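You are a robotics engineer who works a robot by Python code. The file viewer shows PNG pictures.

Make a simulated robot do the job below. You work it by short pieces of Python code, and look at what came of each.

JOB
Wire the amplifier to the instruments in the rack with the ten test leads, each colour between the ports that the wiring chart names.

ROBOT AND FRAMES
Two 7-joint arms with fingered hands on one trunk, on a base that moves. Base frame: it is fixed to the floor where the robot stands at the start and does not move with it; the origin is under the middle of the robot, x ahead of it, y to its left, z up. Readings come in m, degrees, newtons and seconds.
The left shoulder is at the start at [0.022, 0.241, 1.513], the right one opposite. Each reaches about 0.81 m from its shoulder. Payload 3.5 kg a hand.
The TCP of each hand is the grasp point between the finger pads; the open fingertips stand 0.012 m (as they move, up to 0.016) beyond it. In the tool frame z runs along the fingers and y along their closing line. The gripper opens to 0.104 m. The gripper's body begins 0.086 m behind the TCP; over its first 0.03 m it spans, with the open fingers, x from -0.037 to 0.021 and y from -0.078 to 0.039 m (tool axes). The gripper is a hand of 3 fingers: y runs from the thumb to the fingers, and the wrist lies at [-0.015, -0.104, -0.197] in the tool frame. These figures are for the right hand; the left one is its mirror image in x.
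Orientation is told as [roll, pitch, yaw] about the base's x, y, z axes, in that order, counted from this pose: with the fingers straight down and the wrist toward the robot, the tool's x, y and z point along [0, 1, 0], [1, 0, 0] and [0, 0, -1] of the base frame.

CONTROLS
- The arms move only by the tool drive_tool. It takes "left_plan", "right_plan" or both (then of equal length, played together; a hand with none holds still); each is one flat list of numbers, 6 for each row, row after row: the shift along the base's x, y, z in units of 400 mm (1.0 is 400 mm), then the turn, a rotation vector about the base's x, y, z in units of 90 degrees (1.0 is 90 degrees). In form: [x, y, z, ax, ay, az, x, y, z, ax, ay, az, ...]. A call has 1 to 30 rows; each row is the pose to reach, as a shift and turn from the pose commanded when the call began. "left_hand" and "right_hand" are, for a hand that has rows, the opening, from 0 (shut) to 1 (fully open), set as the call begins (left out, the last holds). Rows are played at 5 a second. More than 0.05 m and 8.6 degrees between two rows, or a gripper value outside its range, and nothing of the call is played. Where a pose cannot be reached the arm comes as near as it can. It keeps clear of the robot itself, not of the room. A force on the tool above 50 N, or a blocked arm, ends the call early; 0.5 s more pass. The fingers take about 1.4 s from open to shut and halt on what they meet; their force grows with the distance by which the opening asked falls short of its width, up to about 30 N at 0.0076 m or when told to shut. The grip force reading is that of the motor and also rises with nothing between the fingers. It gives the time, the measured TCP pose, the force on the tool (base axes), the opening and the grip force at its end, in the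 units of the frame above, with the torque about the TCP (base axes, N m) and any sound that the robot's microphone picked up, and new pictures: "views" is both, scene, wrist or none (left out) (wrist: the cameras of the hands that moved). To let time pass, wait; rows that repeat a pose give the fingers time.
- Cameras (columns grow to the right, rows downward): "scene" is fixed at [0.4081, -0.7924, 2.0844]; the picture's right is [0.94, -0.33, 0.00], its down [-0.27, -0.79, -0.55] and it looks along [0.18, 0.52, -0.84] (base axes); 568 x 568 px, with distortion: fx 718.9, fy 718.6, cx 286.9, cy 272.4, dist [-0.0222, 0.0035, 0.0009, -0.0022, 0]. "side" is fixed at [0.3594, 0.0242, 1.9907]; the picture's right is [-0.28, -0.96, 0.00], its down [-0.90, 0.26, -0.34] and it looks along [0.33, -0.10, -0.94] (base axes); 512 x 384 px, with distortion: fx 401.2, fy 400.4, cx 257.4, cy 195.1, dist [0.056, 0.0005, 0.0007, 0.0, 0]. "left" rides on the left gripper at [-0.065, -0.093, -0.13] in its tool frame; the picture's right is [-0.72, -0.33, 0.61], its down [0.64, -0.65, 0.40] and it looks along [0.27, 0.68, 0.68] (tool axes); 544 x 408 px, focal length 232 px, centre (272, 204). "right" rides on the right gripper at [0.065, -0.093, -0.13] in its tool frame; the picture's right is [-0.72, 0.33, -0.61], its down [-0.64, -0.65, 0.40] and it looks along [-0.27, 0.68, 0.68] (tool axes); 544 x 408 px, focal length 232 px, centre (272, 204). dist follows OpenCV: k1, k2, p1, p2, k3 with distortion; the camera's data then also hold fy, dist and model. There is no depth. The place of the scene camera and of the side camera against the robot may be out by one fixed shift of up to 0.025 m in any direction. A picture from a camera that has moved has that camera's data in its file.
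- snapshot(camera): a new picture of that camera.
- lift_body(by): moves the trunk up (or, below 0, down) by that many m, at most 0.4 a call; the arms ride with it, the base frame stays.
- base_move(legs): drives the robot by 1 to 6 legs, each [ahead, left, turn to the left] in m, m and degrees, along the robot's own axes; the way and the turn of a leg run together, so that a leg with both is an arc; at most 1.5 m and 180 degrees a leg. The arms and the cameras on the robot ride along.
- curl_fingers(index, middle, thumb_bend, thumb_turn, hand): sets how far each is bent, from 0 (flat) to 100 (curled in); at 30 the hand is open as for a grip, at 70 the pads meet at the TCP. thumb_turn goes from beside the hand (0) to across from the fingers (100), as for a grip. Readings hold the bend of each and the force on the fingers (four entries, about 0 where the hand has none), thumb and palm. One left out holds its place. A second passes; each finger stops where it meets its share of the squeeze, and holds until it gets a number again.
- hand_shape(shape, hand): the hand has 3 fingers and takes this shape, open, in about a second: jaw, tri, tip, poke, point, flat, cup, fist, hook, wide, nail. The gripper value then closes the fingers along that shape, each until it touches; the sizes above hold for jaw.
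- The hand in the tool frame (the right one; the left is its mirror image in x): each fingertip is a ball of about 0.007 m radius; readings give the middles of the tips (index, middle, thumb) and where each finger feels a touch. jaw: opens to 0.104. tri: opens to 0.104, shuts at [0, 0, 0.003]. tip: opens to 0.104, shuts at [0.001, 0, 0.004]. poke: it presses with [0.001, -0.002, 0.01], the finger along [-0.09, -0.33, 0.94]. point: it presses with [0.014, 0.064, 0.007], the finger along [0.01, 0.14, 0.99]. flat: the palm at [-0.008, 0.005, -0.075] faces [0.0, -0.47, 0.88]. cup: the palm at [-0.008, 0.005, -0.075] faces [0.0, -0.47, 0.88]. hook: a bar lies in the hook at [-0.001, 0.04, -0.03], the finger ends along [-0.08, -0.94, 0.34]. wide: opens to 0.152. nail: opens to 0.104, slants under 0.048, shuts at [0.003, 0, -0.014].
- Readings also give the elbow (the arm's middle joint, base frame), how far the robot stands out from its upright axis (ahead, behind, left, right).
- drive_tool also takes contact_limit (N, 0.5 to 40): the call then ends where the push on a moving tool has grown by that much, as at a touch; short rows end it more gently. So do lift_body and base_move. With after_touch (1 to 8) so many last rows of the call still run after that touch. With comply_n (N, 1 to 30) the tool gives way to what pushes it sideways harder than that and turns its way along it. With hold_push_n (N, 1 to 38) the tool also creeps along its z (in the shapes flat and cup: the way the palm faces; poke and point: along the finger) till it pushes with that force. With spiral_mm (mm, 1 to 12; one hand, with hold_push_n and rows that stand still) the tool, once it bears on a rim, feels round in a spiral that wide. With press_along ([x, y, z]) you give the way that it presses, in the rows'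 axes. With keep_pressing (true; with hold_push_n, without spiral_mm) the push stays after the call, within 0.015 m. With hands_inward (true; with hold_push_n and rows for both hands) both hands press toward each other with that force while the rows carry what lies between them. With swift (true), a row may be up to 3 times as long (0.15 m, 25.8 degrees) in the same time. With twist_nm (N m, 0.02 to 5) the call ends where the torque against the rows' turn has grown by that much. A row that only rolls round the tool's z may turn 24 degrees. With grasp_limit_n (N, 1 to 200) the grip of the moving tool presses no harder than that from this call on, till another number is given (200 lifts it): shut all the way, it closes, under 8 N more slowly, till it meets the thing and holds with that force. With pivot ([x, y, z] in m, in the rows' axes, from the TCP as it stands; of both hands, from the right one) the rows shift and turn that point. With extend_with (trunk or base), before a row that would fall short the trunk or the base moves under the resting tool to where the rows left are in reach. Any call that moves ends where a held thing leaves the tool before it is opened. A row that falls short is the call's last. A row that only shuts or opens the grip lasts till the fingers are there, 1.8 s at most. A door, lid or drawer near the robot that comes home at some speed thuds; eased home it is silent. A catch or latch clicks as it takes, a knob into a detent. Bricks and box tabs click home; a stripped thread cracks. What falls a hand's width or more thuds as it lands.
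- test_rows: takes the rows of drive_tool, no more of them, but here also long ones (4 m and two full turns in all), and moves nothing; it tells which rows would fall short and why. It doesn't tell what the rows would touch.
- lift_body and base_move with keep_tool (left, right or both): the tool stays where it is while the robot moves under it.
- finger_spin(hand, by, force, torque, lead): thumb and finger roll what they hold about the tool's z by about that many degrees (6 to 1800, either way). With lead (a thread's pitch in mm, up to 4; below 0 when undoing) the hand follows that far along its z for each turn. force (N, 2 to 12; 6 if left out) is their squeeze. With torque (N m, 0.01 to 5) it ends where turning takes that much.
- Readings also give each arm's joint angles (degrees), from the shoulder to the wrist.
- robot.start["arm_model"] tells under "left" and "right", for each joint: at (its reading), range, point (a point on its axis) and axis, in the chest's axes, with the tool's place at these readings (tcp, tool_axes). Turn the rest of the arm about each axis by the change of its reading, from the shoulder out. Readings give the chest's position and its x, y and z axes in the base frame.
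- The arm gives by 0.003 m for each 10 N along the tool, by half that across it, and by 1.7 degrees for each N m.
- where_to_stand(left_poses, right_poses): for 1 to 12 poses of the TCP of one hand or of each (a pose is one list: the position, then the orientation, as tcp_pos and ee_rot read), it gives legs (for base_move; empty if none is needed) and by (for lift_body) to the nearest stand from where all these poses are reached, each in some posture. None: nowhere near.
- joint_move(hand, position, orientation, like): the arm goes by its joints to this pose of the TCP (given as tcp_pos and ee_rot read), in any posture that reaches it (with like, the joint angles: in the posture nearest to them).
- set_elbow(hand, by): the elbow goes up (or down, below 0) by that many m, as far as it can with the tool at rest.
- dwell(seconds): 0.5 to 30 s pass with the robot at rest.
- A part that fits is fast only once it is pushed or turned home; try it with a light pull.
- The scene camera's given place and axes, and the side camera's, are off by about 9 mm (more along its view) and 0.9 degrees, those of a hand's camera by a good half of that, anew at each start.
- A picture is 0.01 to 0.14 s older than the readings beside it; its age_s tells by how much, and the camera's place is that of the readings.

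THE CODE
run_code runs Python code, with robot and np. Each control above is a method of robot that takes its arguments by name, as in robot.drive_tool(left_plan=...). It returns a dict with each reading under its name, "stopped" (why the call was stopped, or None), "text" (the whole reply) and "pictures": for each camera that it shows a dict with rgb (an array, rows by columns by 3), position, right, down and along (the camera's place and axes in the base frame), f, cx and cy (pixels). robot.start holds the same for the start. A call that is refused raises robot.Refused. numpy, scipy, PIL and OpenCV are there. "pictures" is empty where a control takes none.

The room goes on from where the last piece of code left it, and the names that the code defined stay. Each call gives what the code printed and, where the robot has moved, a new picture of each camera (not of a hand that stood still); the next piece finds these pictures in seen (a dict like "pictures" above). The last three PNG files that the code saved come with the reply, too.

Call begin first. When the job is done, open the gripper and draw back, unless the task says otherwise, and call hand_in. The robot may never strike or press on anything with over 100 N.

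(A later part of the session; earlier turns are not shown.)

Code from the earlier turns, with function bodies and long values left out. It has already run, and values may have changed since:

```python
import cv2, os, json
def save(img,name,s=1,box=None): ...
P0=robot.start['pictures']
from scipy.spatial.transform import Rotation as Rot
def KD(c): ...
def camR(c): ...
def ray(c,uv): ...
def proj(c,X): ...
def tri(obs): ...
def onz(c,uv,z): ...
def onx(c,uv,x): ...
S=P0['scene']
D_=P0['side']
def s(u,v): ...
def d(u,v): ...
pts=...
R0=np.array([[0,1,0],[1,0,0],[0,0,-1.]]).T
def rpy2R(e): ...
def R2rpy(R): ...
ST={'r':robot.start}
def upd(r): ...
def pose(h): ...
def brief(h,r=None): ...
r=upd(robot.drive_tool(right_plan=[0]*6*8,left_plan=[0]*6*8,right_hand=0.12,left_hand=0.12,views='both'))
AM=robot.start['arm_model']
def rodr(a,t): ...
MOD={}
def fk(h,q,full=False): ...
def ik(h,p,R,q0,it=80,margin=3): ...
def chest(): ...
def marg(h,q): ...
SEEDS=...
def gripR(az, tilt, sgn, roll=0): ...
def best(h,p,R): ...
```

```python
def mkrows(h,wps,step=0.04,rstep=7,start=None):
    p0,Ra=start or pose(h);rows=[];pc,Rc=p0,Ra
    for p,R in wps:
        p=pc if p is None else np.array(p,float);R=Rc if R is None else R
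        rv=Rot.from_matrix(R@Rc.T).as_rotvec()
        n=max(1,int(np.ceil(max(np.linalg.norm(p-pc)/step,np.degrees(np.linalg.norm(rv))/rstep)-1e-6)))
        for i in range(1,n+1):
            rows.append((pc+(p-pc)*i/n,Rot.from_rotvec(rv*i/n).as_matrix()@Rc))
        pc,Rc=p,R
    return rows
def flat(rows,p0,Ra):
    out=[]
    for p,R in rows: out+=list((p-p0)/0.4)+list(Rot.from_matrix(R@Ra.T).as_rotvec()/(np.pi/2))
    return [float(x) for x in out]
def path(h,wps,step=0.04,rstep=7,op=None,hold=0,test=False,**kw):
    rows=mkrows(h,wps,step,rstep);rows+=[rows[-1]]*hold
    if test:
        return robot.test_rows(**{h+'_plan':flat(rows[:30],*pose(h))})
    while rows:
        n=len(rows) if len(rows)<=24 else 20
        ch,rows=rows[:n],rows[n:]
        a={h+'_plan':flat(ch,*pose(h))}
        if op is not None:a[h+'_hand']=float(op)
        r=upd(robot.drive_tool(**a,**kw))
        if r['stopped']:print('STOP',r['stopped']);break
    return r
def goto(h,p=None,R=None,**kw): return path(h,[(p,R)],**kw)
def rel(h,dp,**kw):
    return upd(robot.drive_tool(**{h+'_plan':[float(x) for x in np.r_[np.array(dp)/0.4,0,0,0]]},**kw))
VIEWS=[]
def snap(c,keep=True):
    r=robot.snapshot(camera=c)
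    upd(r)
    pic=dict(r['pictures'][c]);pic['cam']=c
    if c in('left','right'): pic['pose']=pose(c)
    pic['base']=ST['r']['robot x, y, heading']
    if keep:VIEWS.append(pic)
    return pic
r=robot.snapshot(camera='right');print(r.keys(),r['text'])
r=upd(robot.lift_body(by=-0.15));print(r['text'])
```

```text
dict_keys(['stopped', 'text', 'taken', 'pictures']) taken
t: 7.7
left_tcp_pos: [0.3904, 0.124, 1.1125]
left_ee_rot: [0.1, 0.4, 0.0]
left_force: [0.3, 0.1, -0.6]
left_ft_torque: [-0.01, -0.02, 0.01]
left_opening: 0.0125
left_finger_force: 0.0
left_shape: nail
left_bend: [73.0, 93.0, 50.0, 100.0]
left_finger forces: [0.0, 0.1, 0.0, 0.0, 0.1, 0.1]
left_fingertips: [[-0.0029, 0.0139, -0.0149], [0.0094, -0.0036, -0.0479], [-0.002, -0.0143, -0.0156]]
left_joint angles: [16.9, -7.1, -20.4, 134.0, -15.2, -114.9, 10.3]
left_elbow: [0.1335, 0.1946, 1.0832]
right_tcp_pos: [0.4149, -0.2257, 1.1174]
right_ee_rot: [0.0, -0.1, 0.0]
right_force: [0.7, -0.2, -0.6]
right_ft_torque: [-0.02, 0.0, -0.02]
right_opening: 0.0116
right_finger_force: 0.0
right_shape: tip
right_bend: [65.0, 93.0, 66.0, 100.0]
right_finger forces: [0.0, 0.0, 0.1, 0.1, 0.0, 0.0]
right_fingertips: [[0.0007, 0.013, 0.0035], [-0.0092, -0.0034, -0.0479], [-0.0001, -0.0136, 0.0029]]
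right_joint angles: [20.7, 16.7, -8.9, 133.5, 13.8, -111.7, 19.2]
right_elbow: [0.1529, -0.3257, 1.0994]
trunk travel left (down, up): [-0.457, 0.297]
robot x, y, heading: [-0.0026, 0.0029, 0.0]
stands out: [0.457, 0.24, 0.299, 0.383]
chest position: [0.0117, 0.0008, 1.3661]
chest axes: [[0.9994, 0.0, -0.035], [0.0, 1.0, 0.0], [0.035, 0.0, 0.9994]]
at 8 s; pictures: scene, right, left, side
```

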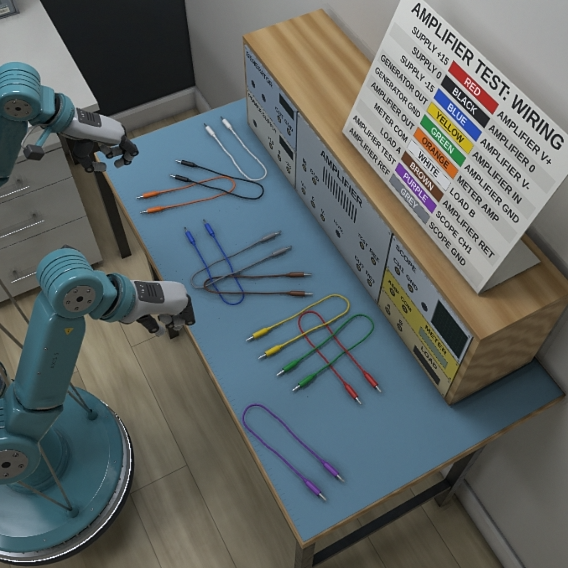

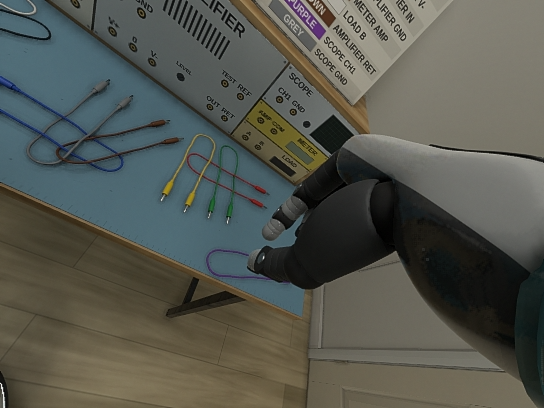

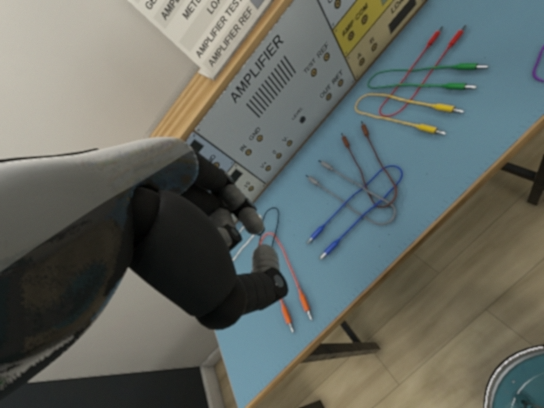

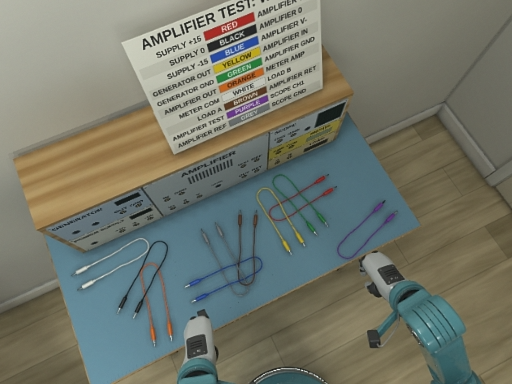

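```python
snap('right');snap('left');snap('scene');snap('side')
wr=[([0.52,-0.15,1.06],gripR(9,40,1))];wl=[([0.48,0.22,1.06],gripR(9,40,-1))]
print(path('right',wr,test=True)['text']);print(path('left',wl,test=True)['text'])
```

```text
every row is in reach
right fingertips at the last pose, as now bent (base frame): [[0.52, -0.137, 1.056], [0.498, -0.157, 1.101], [0.524, -0.164, 1.057]]
every row is in reach
left fingertips at the last pose, as now bent (base frame): [[0.472, 0.204, 1.068], [0.457, 0.22, 1.101], [0.467, 0.232, 1.069]]
at 8 s; pictures: scene, side
```

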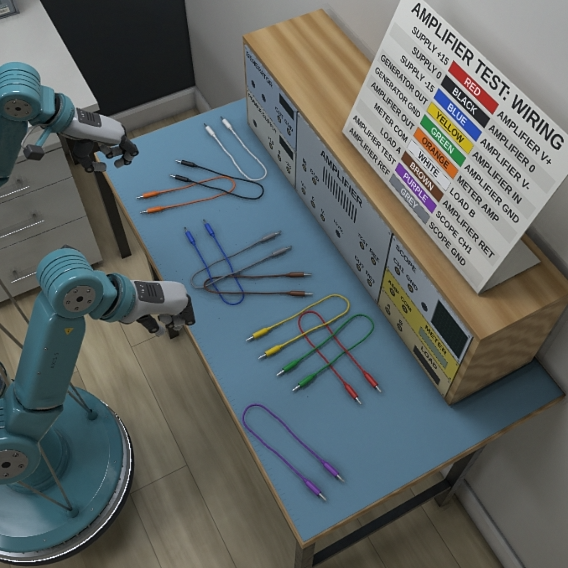

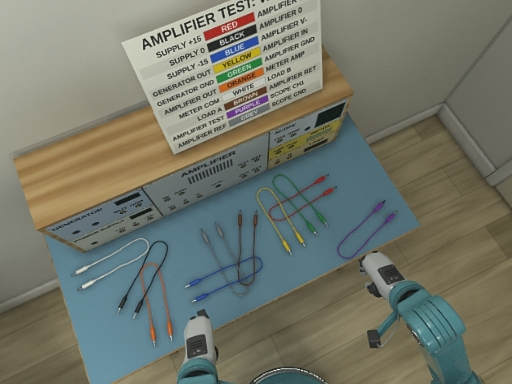

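```python
path('right',wr);brief('right');path('left',wl);brief('left')
r=upd(robot.hand_shape(shape='tip',hand='left'))
r=upd(robot.drive_tool(left_plan=[0]*6*6,left_hand=0.12));print(r['text'])
a=snap('right');b=snap('left');snap('scene');snap('side')
save(a['rgb'],'a.png',2.5);save(b['rgb'],'b.png',2.5)
```

```text
right t 11.3 p [0.5206, -0.1513, 1.0599] rot [-40.1, 0.0, 98.8] F [0.8, -0.3, -0.3] op 0.0116 gf 0.1 q [31.9, 34.1, -29.6, 100.3, 68.4, -61.4, -83.0] stop None
left t 14.3 p [0.4807, 0.2215, 1.0596] rot [40.0, 0.0, -80.8] F [0.4, -0.7, -0.6] op 0.0125 gf 0.1 q [17.3, 44.9, -22.0, 116.7, 54.7, -55.2, -60.2] stop None
t: 18.4
left_tcp_pos: [0.4805, 0.2212, 1.0596]
left_ee_rot: [39.9, -0.1, -80.8]
left_force: [0.7, 0.1, -0.4]
left_mean force: [0.04, -0.02, 0.09]
left_ft_torque: [0.01, 0.01, -0.01]
left_opening: 0.0119
left_finger_force: 0.1
left_shape: tip
left_bend: [64.0, 93.0, 65.0, 100.0]
left_finger forces: [0.0, 0.1, 0.0, 0.0, 0.0, 0.0]
left_fingertips: [[-0.001, 0.0132, 0.0038], [0.0094, -0.0036, -0.0479], [-0.0003, -0.0138, 0.0036]]
left_joint angles: [17.3, 44.8, -22.0, 116.8, 54.5, -55.4, -59.9]
left_elbow: [0.1197, 0.4474, 1.1551]
right_tcp_pos: [0.5206, -0.1512, 1.0598]
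right_ee_rot: [-39.9, 0.0, 99.0]
right_force: [-0.1, 0.2, -0.3]
right_mean force: [0.21, 0.19, 0.0]
right_ft_torque: [-0.01, 0.02, -0.02]
right_opening: 0.0116
right_finger_force: 0.1
right_shape: tip
right_bend: [65.0, 93.0, 66.0, 100.0]
right_finger forces: [0.1, 0.0, 0.1, 0.0, 0.1, 0.0]
right_fingertips: [[0.0007, 0.013, 0.0035], [-0.0092, -0.0034, -0.0479], [-0.0001, -0.0136, 0.0029]]
right_joint angles: [31.9, 34.1, -29.6, 100.4, 68.4, -61.4, -83.0]
right_elbow: [0.1833, -0.3988, 1.151]
left joints allow a turn about the tool's z of: [220.0, -70.0]
trunk travel left (down, up): [-0.457, 0.297]
robot x, y, heading: [-0.0025, 0.0029, 0.0]
stands out: [0.538, 0.24, 0.523, 0.474]
chest position: [0.0127, 0.0009, 1.3626]
chest axes: [[0.9993, 0.0, -0.0364], [0.0, 1.0, 0.0], [0.0364, 0.0, 0.9993]]
at 18 s; pictures: scene, right, left, side, a.png, b.png
```

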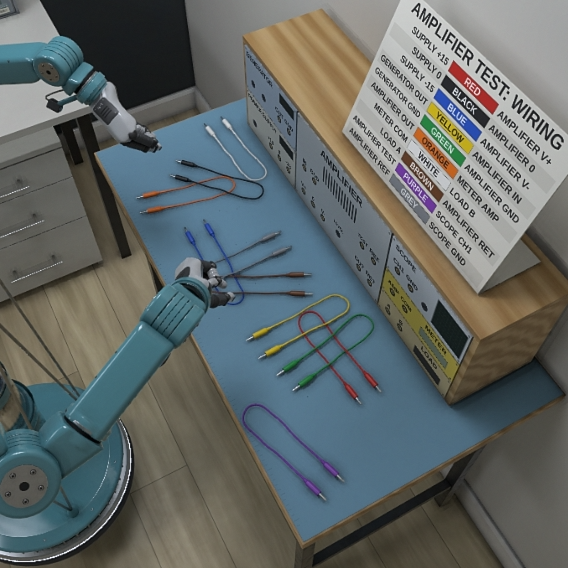

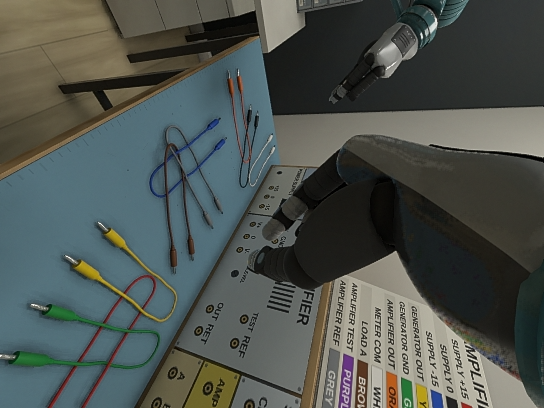

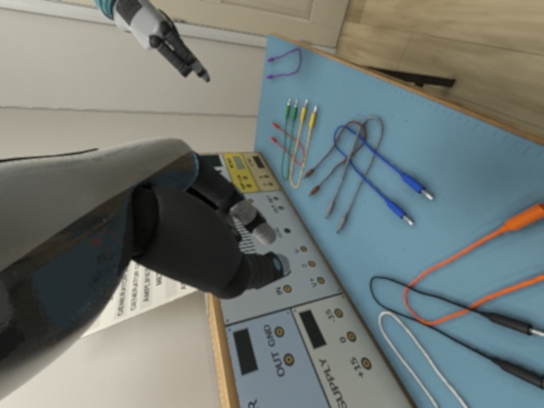

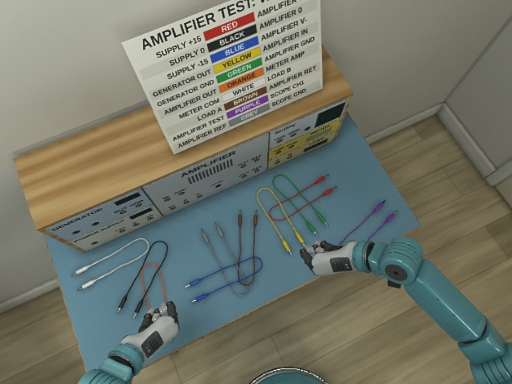

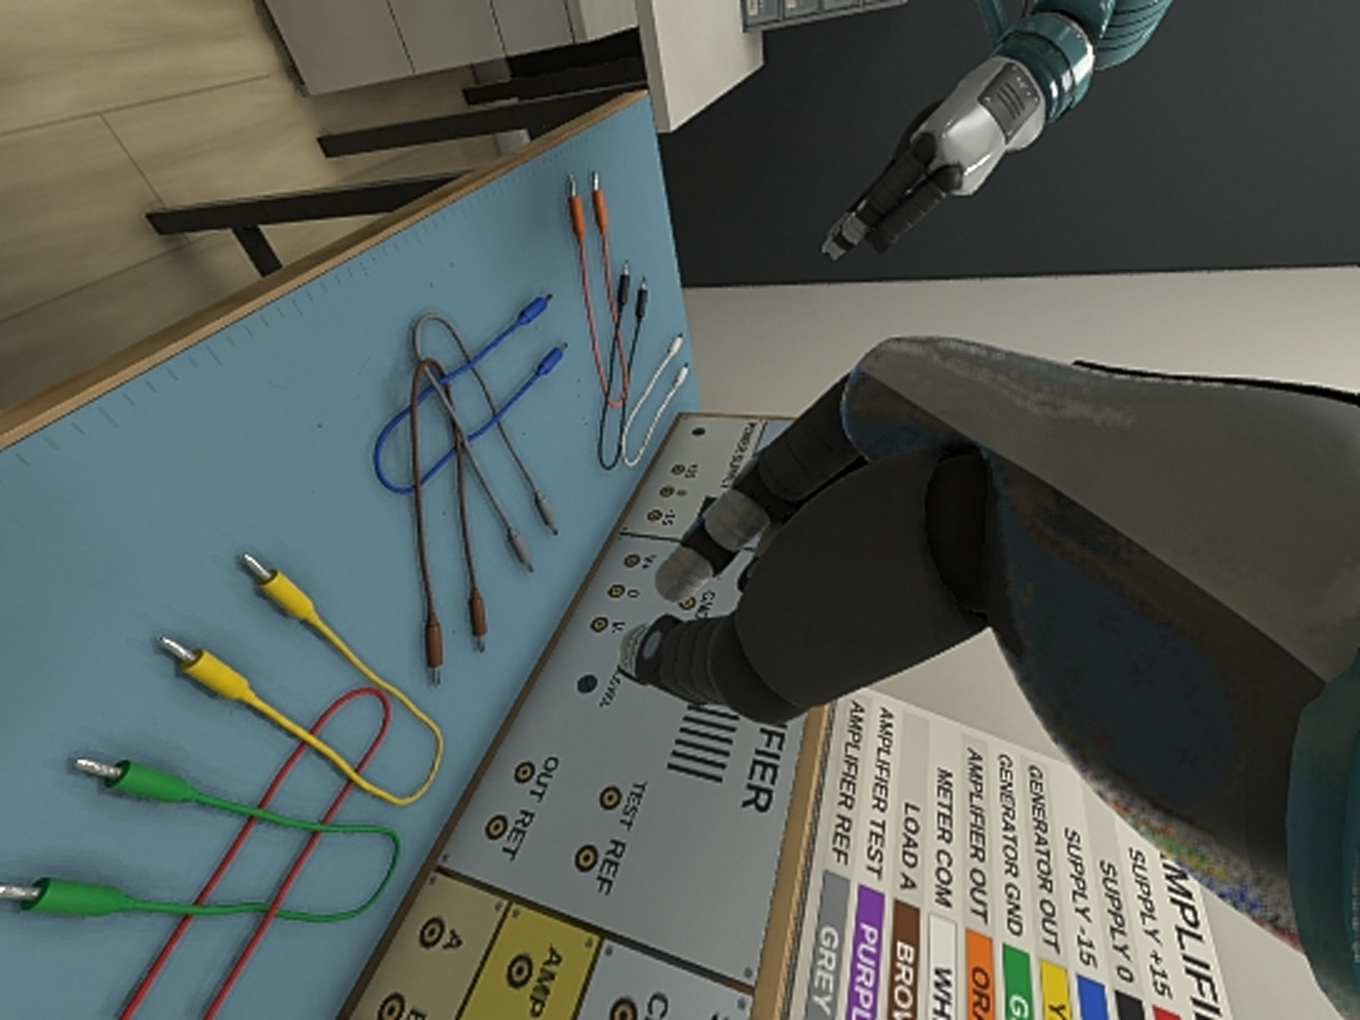

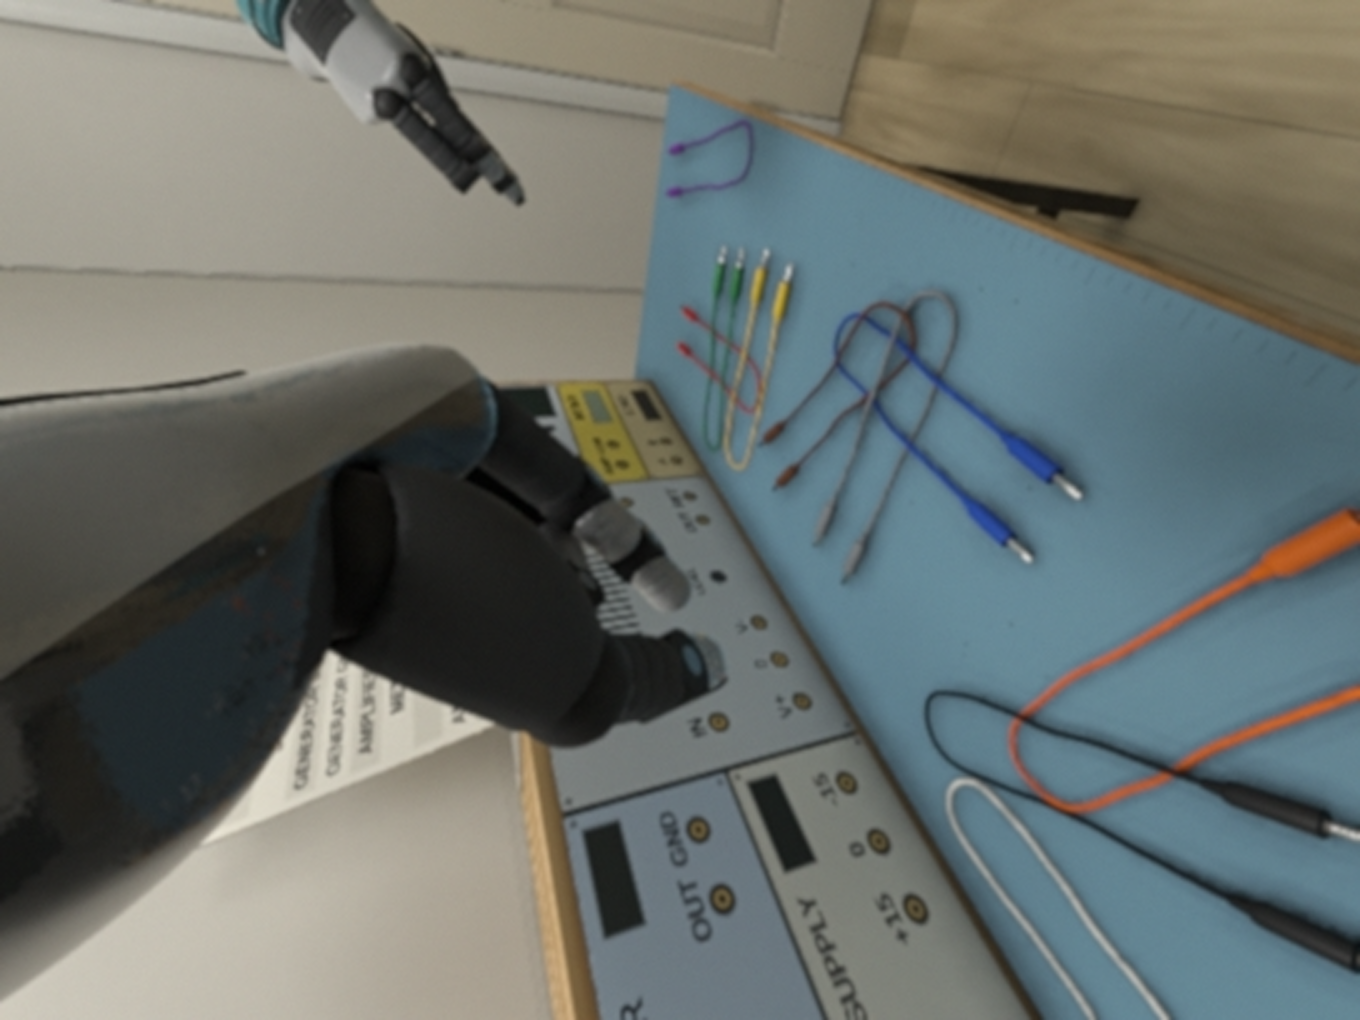

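```python
r=upd(robot.lift_body(by=-0.08,keep_tool='both'));brief('right');print(r['chest position'])
def tgo(h,p,R,**kw):
    t=path(h,[(p,R)],test=True)['text']
    if not t.startswith('every row'): print(h,p,'TEST:',t);return None
    return goto(h,p,R,**kw)
for p,R in [([0.60,-0.15,0.98],gripR(0,40,1)),([0.58,-0.25,1.0],gripR(-30,50,1)),([0.56,-0.1,1.02],gripR(-60,20,1)),([0.56,0.0,1.0],gripR(-20,30,1,20))]:
    if tgo('right',p,R): snap('right');brief('right')
ims=[v['rgb'] for v in VIEWS[-4:]]
save(np.vstack([np.hstack(ims[:2]),np.hstack(ims[2:])]),'a.png',1.4)
```

```text
right t 20.4 p [0.5206, -0.1515, 1.0601] rot [-40.1, 0.1, 98.9] F [-0.6, 0.5, -0.5] op 0.0116 gf 0.1 q [39.7, 36.1, -26.5, 109.2, 69.7, -70.6, -72.7] stop None
[0.0261, 0.0008, 1.2854]
right t 21.4 p [0.601, -0.1482, 0.9796] rot [-40.1, -0.1, 90.1] F [-0.7, 0.6, -0.7] op 0.0116 gf 0.0 q [41.6, 26.5, -31.2, 86.5, 61.2, -58.7, -79.8] stop None
right t 22.9 p [0.58, -0.2523, 1.0007] rot [-49.8, -0.3, 59.7] F [-0.5, 0.1, -0.2] op 0.0116 gf 0.1 q [25.2, 30.5, -20.5, 108.4, 23.5, -57.2, -46.7] stop None
right t 24.6 p [0.5584, -0.0985, 1.0193] rot [-20.2, 0.3, 30.2] F [0.1, 0.3, -0.1] op 0.0116 gf 0.1 q [46.2, 9.0, -36.8, 98.0, 10.6, -91.0, 1.8] stop None
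right t 26.5 p [0.5596, 0.0007, 0.9993] rot [-30.0, -19.8, 70.0] F [0.9, 0.6, -0.9] op 0.0116 gf 0.2 q [41.3, 18.2, -46.4, 97.8, 32.0, -46.4, -23.0] stop None
at 26 s; pictures: scene, right, side, a.png
```

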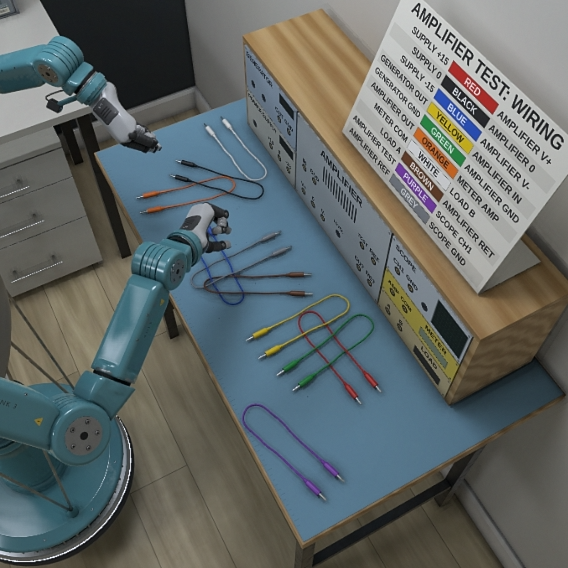

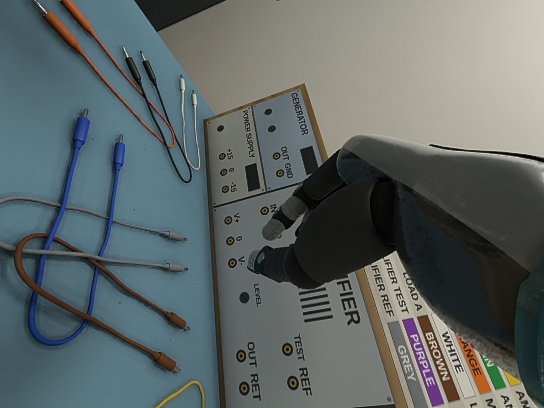

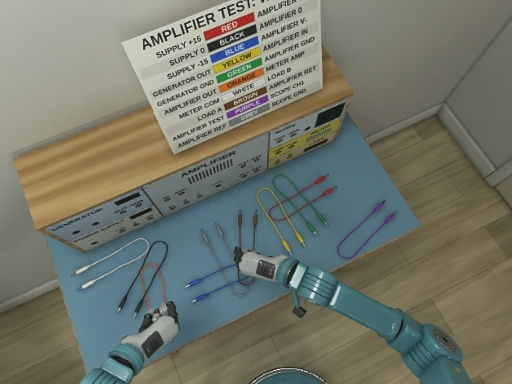

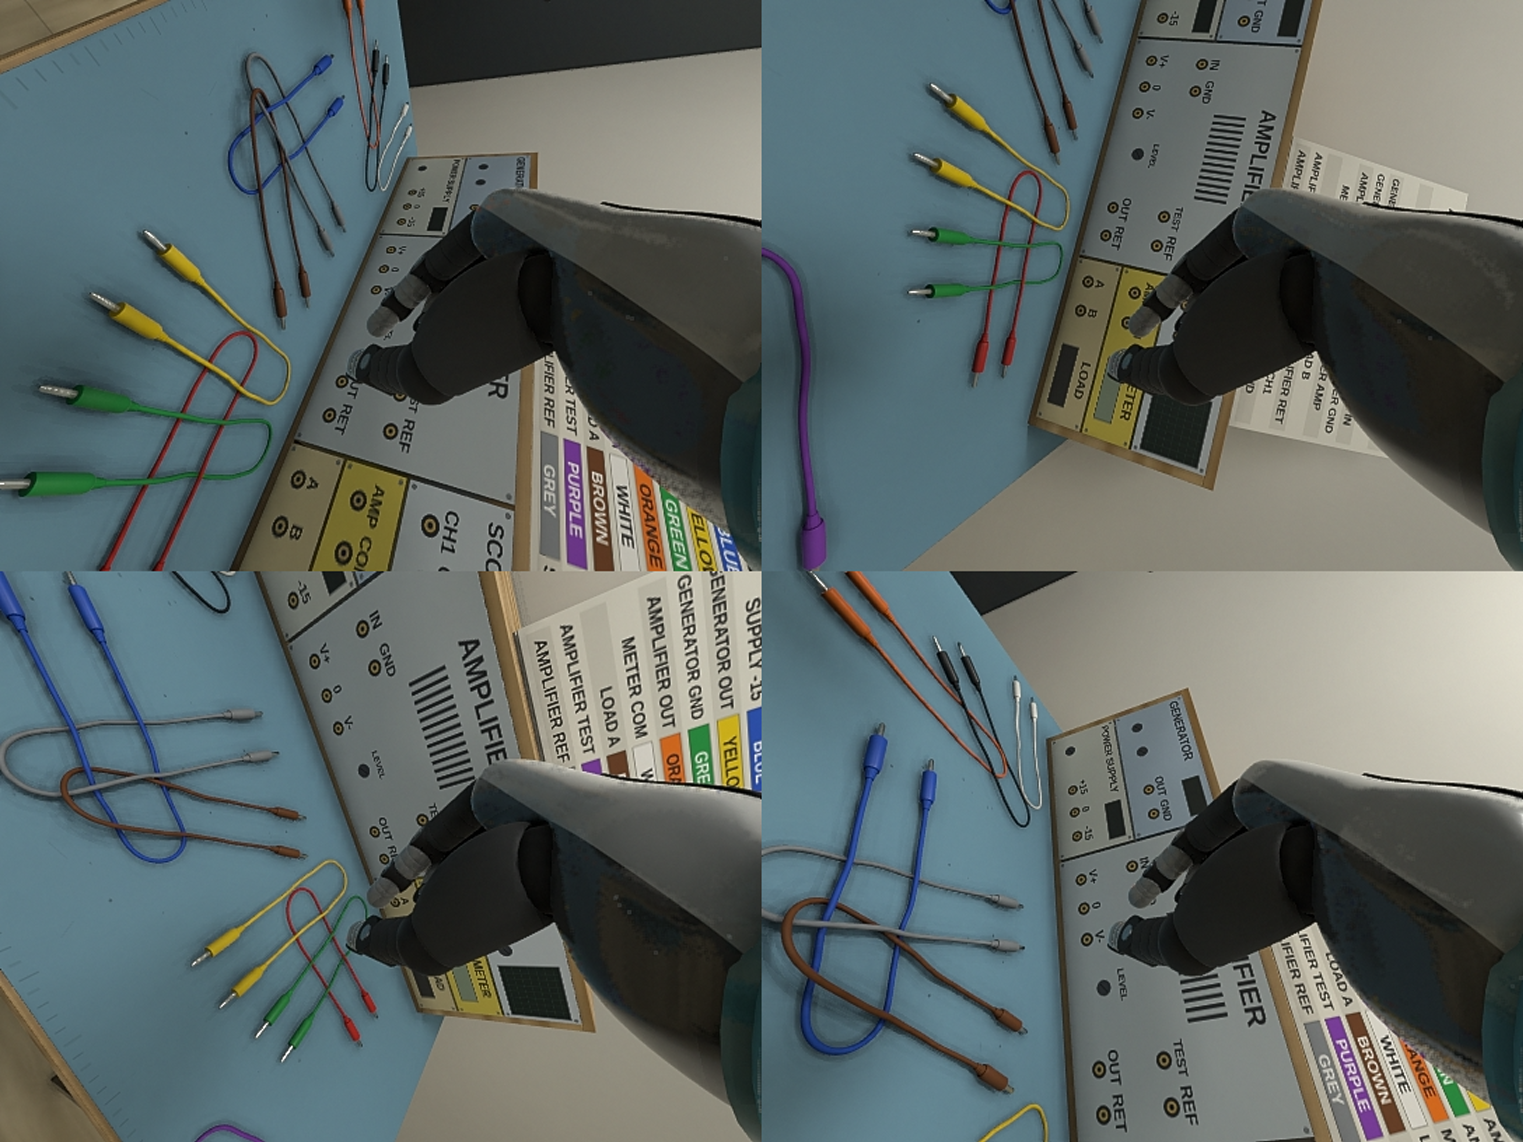

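```python
tgo('right',[0.52,-0.25,1.05],gripR(9,40,1));snap('right')
for p,R in [([0.58,0.2,0.98],gripR(9,40,-1)),([0.56,0.32,1.0],gripR(35,50,-1)),([0.55,0.18,1.02],gripR(70,20,-1)),([0.58,0.05,1.0],gripR(30,30,-1,-20))]:
    if tgo('left',p,R): snap('left');brief('left')
tgo('left',[0.48,0.3,1.05],gripR(9,40,-1));snap('left')
def rectify(c,O,U,V,nu,nv,res):
    uu,vv=np.meshgrid(np.arange(nu)*res,np.arange(nv)*res)
    X=O+uu[...,None]*U+vv[...,None]*V
    Xc=(X-c['position'])@camR(c);K,D=KD(c)
    z=np.maximum(Xc[...,2],1e-3);x=Xc[...,0]/z;y=Xc[...,1]/z;r2=x*x+y*y
    f=1+D[0]*r2+D[1]*r2*r2
    xd=x*f+2*D[2]*x*y+D[3]*(r2+2*x*x);yd=y*f+D[2]*(r2+2*y*y)+2*D[3]*x*y
    mx=(K[0,0]*xd+K[0,2]).astype(np.float32);my=(K[1,1]*yd+K[1,2]).astype(np.float32)
    mx[Xc[...,2]<0.01]=-10
    return cv2.remap(c['rgb'],mx,my,cv2.INTER_CUBIC)
UP=np.array([0,0,1.])
def frame(az): 
    n=np.array([np.cos(np.radians(az)),np.sin(np.radians(az)),0]);return n,np.cross(UP,n)
for i,v in enumerate(VIEWS):print(i,v['cam'],v['position'])
n,l=frame(9)
O=np.array([0.81,0,0])+l*0.5+UP*1.08
ims=[rectify(VIEWS[i],O,-l,-UP,1400,440,0.0007) for i in (0,2,4,5)]
save(np.vstack(ims),'a.png')
```

```text
left t 29.5 p [0.5799, 0.1991, 0.9805] rot [39.8, 0.0, -81.4] F [0.3, -1.4, -0.1] op 0.0119 gf 0.1 q [36.3, 34.2, -29.0, 96.3, 56.6, -57.0, -67.9] stop None
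left t 31.0 p [0.5604, 0.3208, 1.0006] rot [49.9, 0.0, -54.7] F [0.0, -0.5, 0.3] op 0.0119 gf 0.3 q [19.4, 38.9, -15.0, 110.9, 26.6, -54.3, -43.6] stop None
left t 32.8 p [0.5496, 0.1784, 1.0193] rot [20.0, 0.1, -20.3] F [-1.0, 0.3, 0.7] op 0.0119 gf 0.0 q [38.7, 10.2, -23.7, 104.7, 4.0, -95.6, -2.9] stop None
left t 34.7 p [0.5806, 0.0515, 1.0005] rot [30.1, -20.0, -59.6] F [-0.1, -0.1, -0.5] op 0.0119 gf 0.0 q [34.1, 14.8, -34.0, 99.9, 23.3, -51.9, -24.2] stop None
0 right [ 0.3213 -0.16    1.2463]
1 left [0.2993 0.0582 1.2432]
2 scene [ 0.4081 -0.7924  2.0844]
3 side [0.3594 0.0242 1.9907]
4 right [ 0.4037 -0.2619  1.1159]
5 left [0.3343 0.2913 1.1166]
6 scene [ 0.4081 -0.7924  2.0844]
7 side [0.3594 0.0242 1.9907]
8 right [ 0.4665 -0.2418  1.0368]
9 right [ 0.409  -0.2607  1.0324]
10 right [ 0.4247 -0.0531  1.1184]
11 right [ 0.407  -0.065   1.0419]
12 right [ 0.4067 -0.3638  1.106 ]
13 left [0.4349 0.2729 1.0401]
14 left [0.3923 0.3143 1.0347]
15 left [0.4266 0.1122 1.1198]
16 left [0.4184 0.0895 1.0439]
17 left [0.3356 0.3712 1.1096]
at 36 s; pictures: scene, right, left, side, a.png
```

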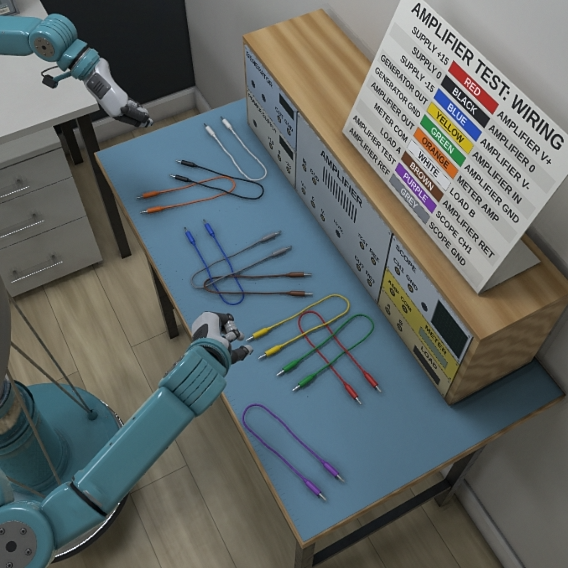

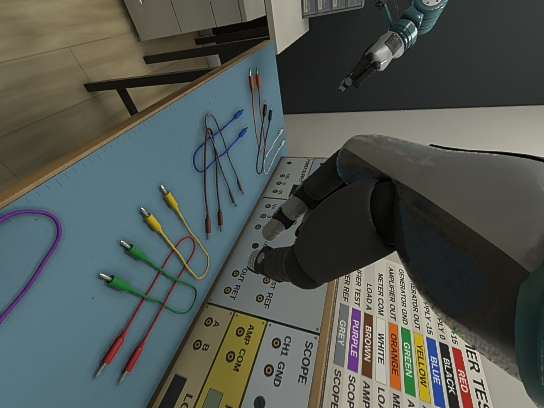

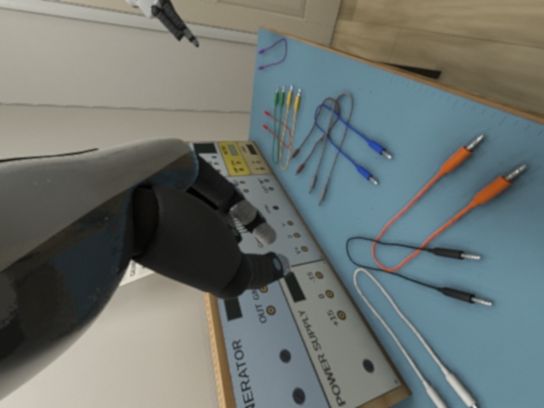

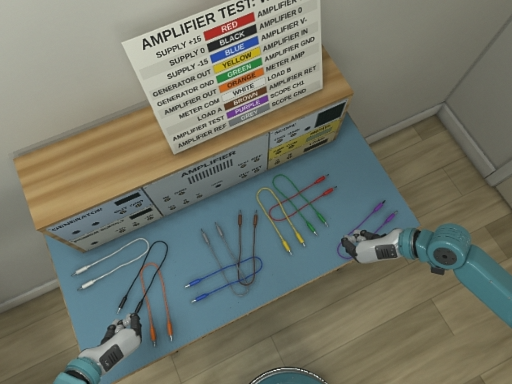

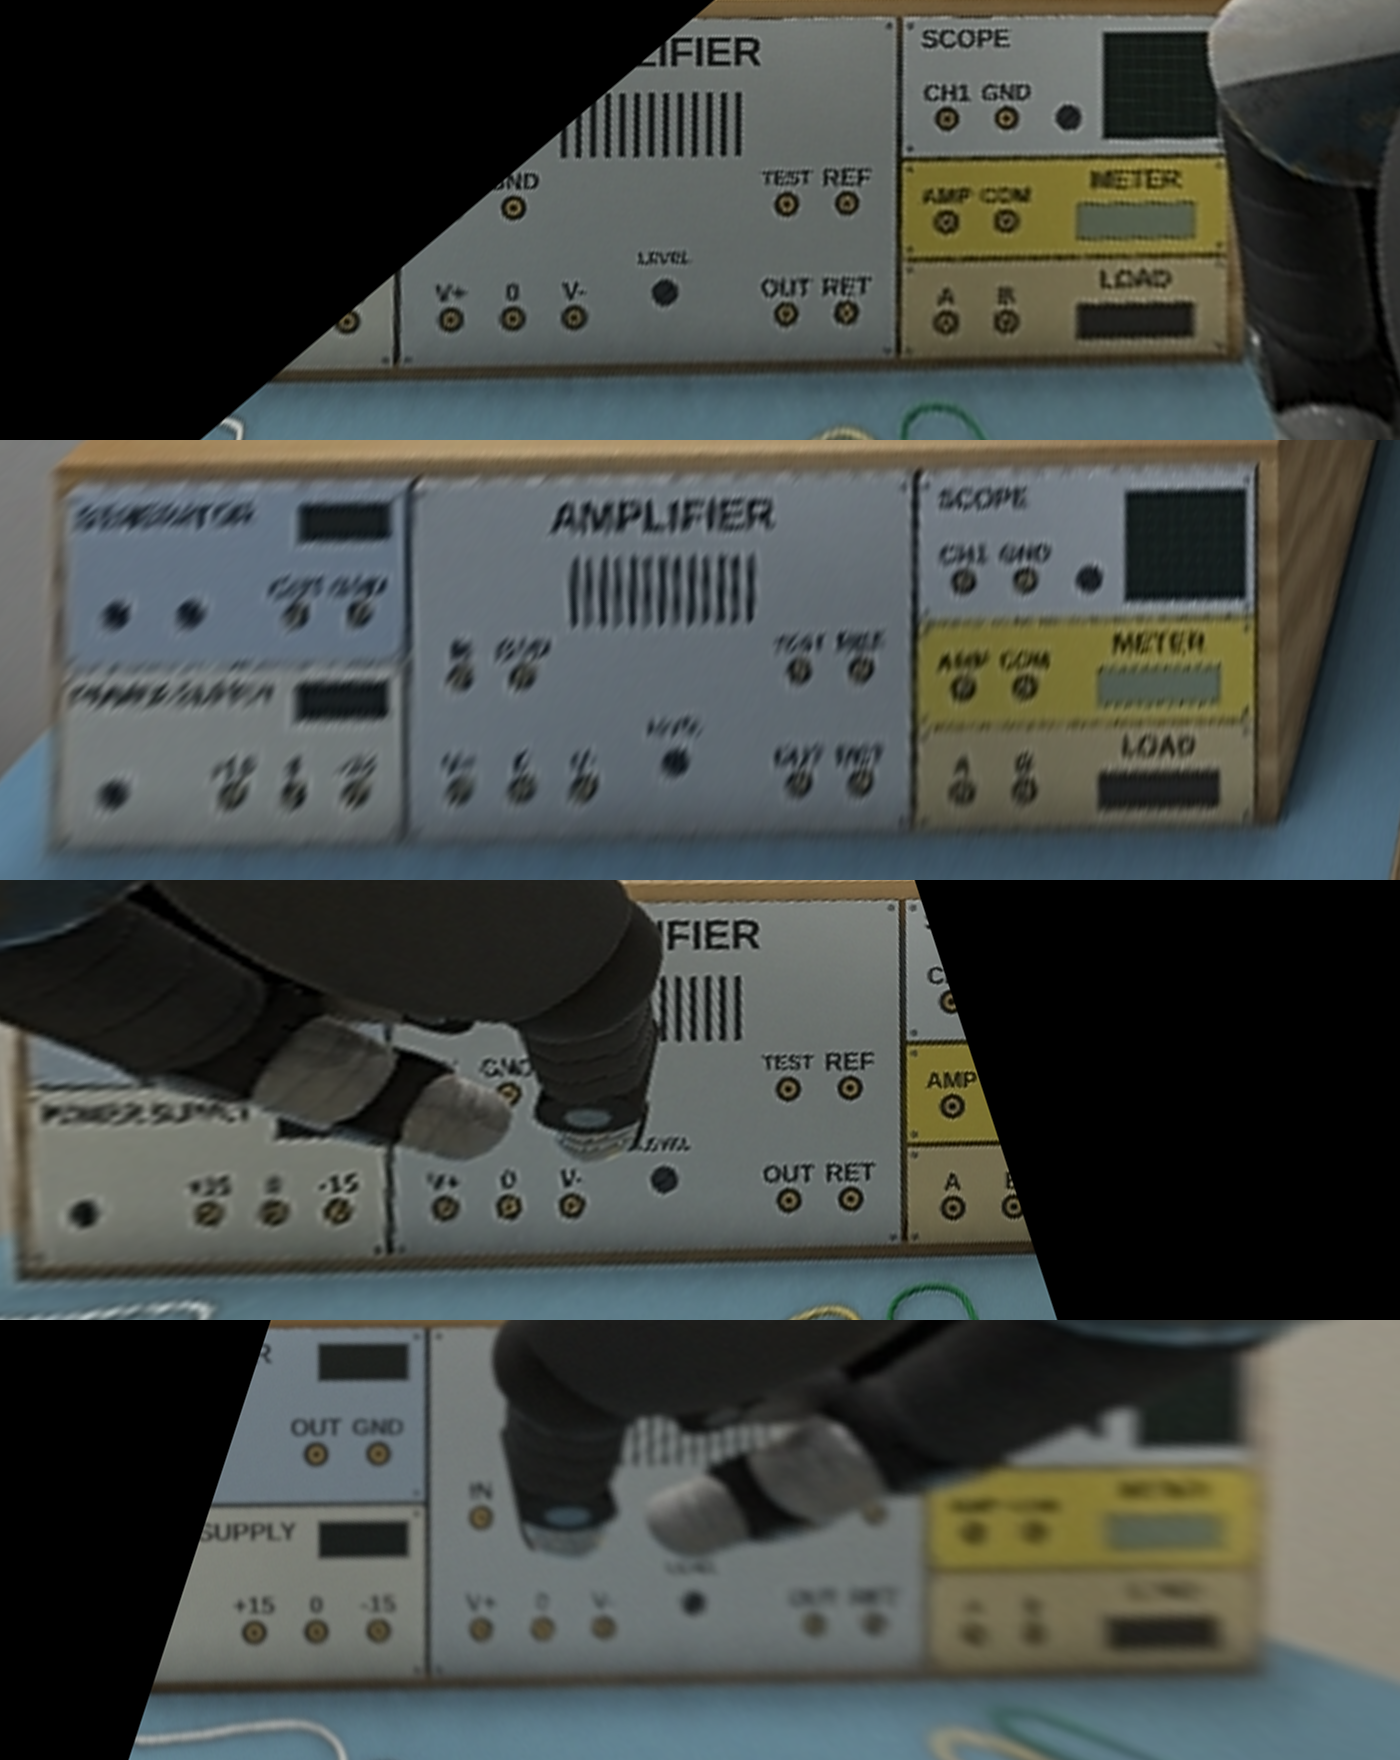

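```python
PX={'S+':(223,322),'S0':(285,322),'S-':(346,322),'V+':(451,320),'A0':(512,319),'V-':(573,318),'OUT':(785,315),'RET':(846,314),'LA':(945,322),'LB':(1006,322),'IN':(451,209),'AG':(513,208),'TEST':(786,204),'REF':(846,203),'MA':(946,221),'MC':(1006,220),'CH1':(946,119),'SG':(1006,118),'GO':(285,146),'GG':(346,146)}
NAMES=list(PX)
PORT={k:O-l*u*0.0007-UP*v*0.0007 for k,(u,v) in PX.items()}
AZ=9.
CAL={c:np.zeros(6) for c in('left','right','scene','side')}
def fix(v,cal=None):
    x=(cal or CAL)[v['cam']];R=camR(v);u,_,vt=np.linalg.svd(R);R=u@vt
    c=dict(v);c['position']=np.array(v['position'])+R@x[:3];R2=R@Rot.from_rotvec(x[3:6]).as_matrix()
    c['right'],c['down'],c['along']=R2.T
    if len(x)>6: c['cx']=v['cx']+x[6];c['cy']=v['cy']+x[7];c['f']=v['f']*(1+x[8]);c['fy']=v.get('fy',v['f'])*(1+x[8])
    return c
HANDPOLY=np.array([(544,150),(360,128),(335,140),(330,160),(280,195),(256,228),(243,255),(250,280),(300,295),(350,285),(392,262),(430,320),(520,395),(520,408),(544,408)],np.int32)
def inhand(v,uv):
    if v['cam'] not in('left','right'):return False
    u=uv[0] if v['cam']=='right' else 544-uv[0]
    return cv2.pointPolygonTest(HANDPOLY,(float(u),float(uv[1])),True)>-6
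RES=0.0004
def ringT(sig):
    g=(np.arange(-28,29))*RES;rr=np.hypot(*np.meshgrid(g,g))
    T=np.ones_like(rr);T[rr<0.0088]=0.15;T[rr<0.0053]=0.9;T[rr<0.0023]=0.1
    return cv2.GaussianBlur(T.astype(np.float32),(0,0),sig)
def findport(v,k,sr=0.012,X0=None):
    c=fix(v);n,l=frame(AZ);X=PORT[k] if X0 is None else X0
    uv=proj(c,X);H,W=v['rgb'].shape[:2]
    if (X-c['position'])@c['along']<0.03 or not(12<uv[0]<W-12 and 12<uv[1]<H-12) or inhand(v,uv):return None
    m=int(sr/RES);N=57+2*m;Oo=X+(l+UP)*RES*(N-1)/2
    im=rectify(c,Oo,-l,-UP,N,N,RES)[...,0].astype(np.float32)
    px=np.linalg.norm(X-c['position'])/c['f']/RES
    sc=cv2.matchTemplate(im,ringT(max(1,px*(0.8 if v['cam']=='left' else 0.5))),cv2.TM_CCOEFF_NORMED)
    j,i=np.unravel_index(sc.argmax(),sc.shape)
    if min(i,j)==0 or max(i,j)==2*m:return None
    di=0.5*(sc[j,i-1]-sc[j,i+1])/(sc[j,i-1]-2*sc[j,i]+sc[j,i+1]);dj=0.5*(sc[j-1,i]-sc[j+1,i])/(sc[j-1,i]-2*sc[j,i]+sc[j+1,i])
    Xm=X-l*(i+di-m)*RES-UP*(j+dj-m)*RES
    return proj(c,Xm),sc.max(),Xm-X
for i,v in enumerate(VIEWS):
    o=[(k,findport(v,k,0.02 if v['cam']!='right' else 0.014)) for k in NAMES]
    print(i,v['cam'],' '.join('%s:%.2f(%.0f,%.0f)'%(k,x[1],x[2]@l*1000,x[2][2]*1000) for k,x in o if x))
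```

```text
0 right V+:0.95(0,0) A0:0.95(-0,0) V-:0.95(-1,0) OUT:0.93(-1,1) RET:0.92(-0,1) LA:0.94(-1,-0) LB:0.94(0,0) AG:0.91(-0,0) TEST:0.92(-0,0) REF:0.93(-0,0) MA:0.95(-0,-1) MC:0.95(0,-1) CH1:0.95(-0,0) SG:0.94(-0,0)
1 left V+:0.95(-11,12) A0:0.93(-11,11) V-:0.94(-11,11) OUT:0.96(-9,10) RET:0.96(-8,9) LA:0.94(-8,8) LB:0.94(-6,8) IN:0.95(-11,11) AG:0.95(-11,10) TEST:0.95(-9,8) REF:0.95(-9,8) MA:0.95(-8,7) MC:0.96(-7,6)
2 scene TEST:0.86(-9,-19) REF:0.86(-10,-18) MA:0.87(-12,-19) MC:0.88(-13,-19) CH1:0.90(-12,-16) SG:0.90(-13,-16) GG:0.81(-9,-19)
3 side S0:0.82(19,8) S-:0.80(19,10) OUT:0.79(-18,19) LB:0.67(-10,-13) TEST:0.85(-17,17) REF:0.80(-17,18) CH1:0.87(-16,19) SG:0.80(-15,20) GO:0.56(13,2) GG:0.79(19,6)
4 right S+:0.90(10,-8) S0:0.90(8,-7) S-:0.89(6,-6) OUT:0.94(-3,-3) RET:0.94(-3,-3) LA:0.96(-5,-4) TEST:0.95(-1,-3) REF:0.94(-3,-3) MA:0.96(-4,-3)
5 left RET:0.90(-20,7) LB:0.90(-20,6)
6 scene IN:0.79(-6,-20) TEST:0.85(-9,-19) REF:0.86(-10,-18) MA:0.87(-12,-19) MC:0.88(-13,-19) CH1:0.90(-12,-16) SG:0.90(-13,-16) GG:0.81(-9,-19)
7 side S0:0.82(19,8) S-:0.80(19,10) OUT:0.79(-18,19) TEST:0.85(-17,17) REF:0.80(-17,18) CH1:0.87(-16,19) SG:0.81(-15,20) GG:0.80(19,6)
8 right S+:0.92(12,-6) S0:0.89(9,-5) S-:0.92(7,-4) V+:0.92(6,-4) RET:0.95(-4,-2) LA:0.97(-6,-3) LB:0.96(-6,-2) REF:0.96(-3,-2) MA:0.98(-5,-2) MC:0.95(-5,-2) CH1:0.95(-4,-0)
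9 right S-:0.95(6,-4) V+:0.92(5,-4) A0:0.92(4,-4) V-:0.92(3,-4) OUT:0.95(-0,-4) RET:0.95(-1,-4) LA:0.96(-3,-6) LB:0.96(-3,-5) IN:0.92(5,-3) AG:0.94(5,-3) TEST:0.95(0,-4) REF:0.95(-0,-5) GG:0.88(6,-2)
10 right S-:0.95(-1,-2) V+:0.94(-1,-2) A0:0.93(-2,-2) V-:0.94(-3,-2) OUT:0.95(-3,-1) IN:0.95(-1,-1) AG:0.95(-1,-1)
11 right S+:0.95(2,-1) S0:0.95(1,-1) S-:0.96(-1,0) V+:0.93(-1,0) A0:0.94(-2,0) V-:0.95(-3,0) OUT:0.95(-5,1) RET:0.96(-5,1) TEST:0.96(-4,1) REF:0.96(-4,1) GO:0.92(1,2) GG:0.94(-0,2)
12 right S+:0.90(10,-8) S0:0.92(8,-8) OUT:0.94(-2,-4) RET:0.94(-3,-4) LA:0.95(-6,-4) LB:0.94(-6,-3) REF:0.94(-3,-4) MA:0.97(-4,-4) MC:0.96(-5,-4) CH1:0.96(-4,-2) SG:0.96(-4,-2)
13 left S0:0.97(-18,9) S-:0.97(-20,9) V+:0.97(-19,9) A0:0.97(-19,8) RET:0.90(-19,7) LA:0.88(-19,6) LB:0.87(-18,6) IN:0.44(-18,10) GG:0.93(-20,11)
14 left S0:0.98(19,8) S-:0.97(18,9) A0:0.97(18,7) V-:0.97(18,7) RET:0.97(19,6) LB:0.94(20,4) AG:0.98(19,9) REF:0.97(18,6) MC:0.94(19,4) SG:0.95(19,6)
15 left V+:0.97(-15,9) A0:0.97(-15,9) V-:0.96(-15,9) OUT:0.95(-14,8) RET:0.94(-13,8) AG:0.98(-15,9) TEST:0.97(-14,7) REF:0.35(-12,6)
16 left V+:0.96(-11,10) A0:0.97(-12,10) V-:0.98(-12,10) OUT:0.96(-12,9) RET:0.94(-12,9) LA:0.92(-12,7) LB:0.91(-11,7) IN:0.97(-11,11) AG:0.98(-11,10) REF:0.96(-12,8) MA:0.90(-12,7) MC:0.90(-12,7) CH1:0.93(-12,9) SG:0.91(-12,8)
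17 left S0:0.97(18,10) S-:0.97(18,10) A0:0.94(19,10) V-:0.95(19,10) LB:0.91(-19,8) GO:0.39(-1,-20) GG:0.97(18,11)
at 36 s; pictures: none, as the robot has not moved
```

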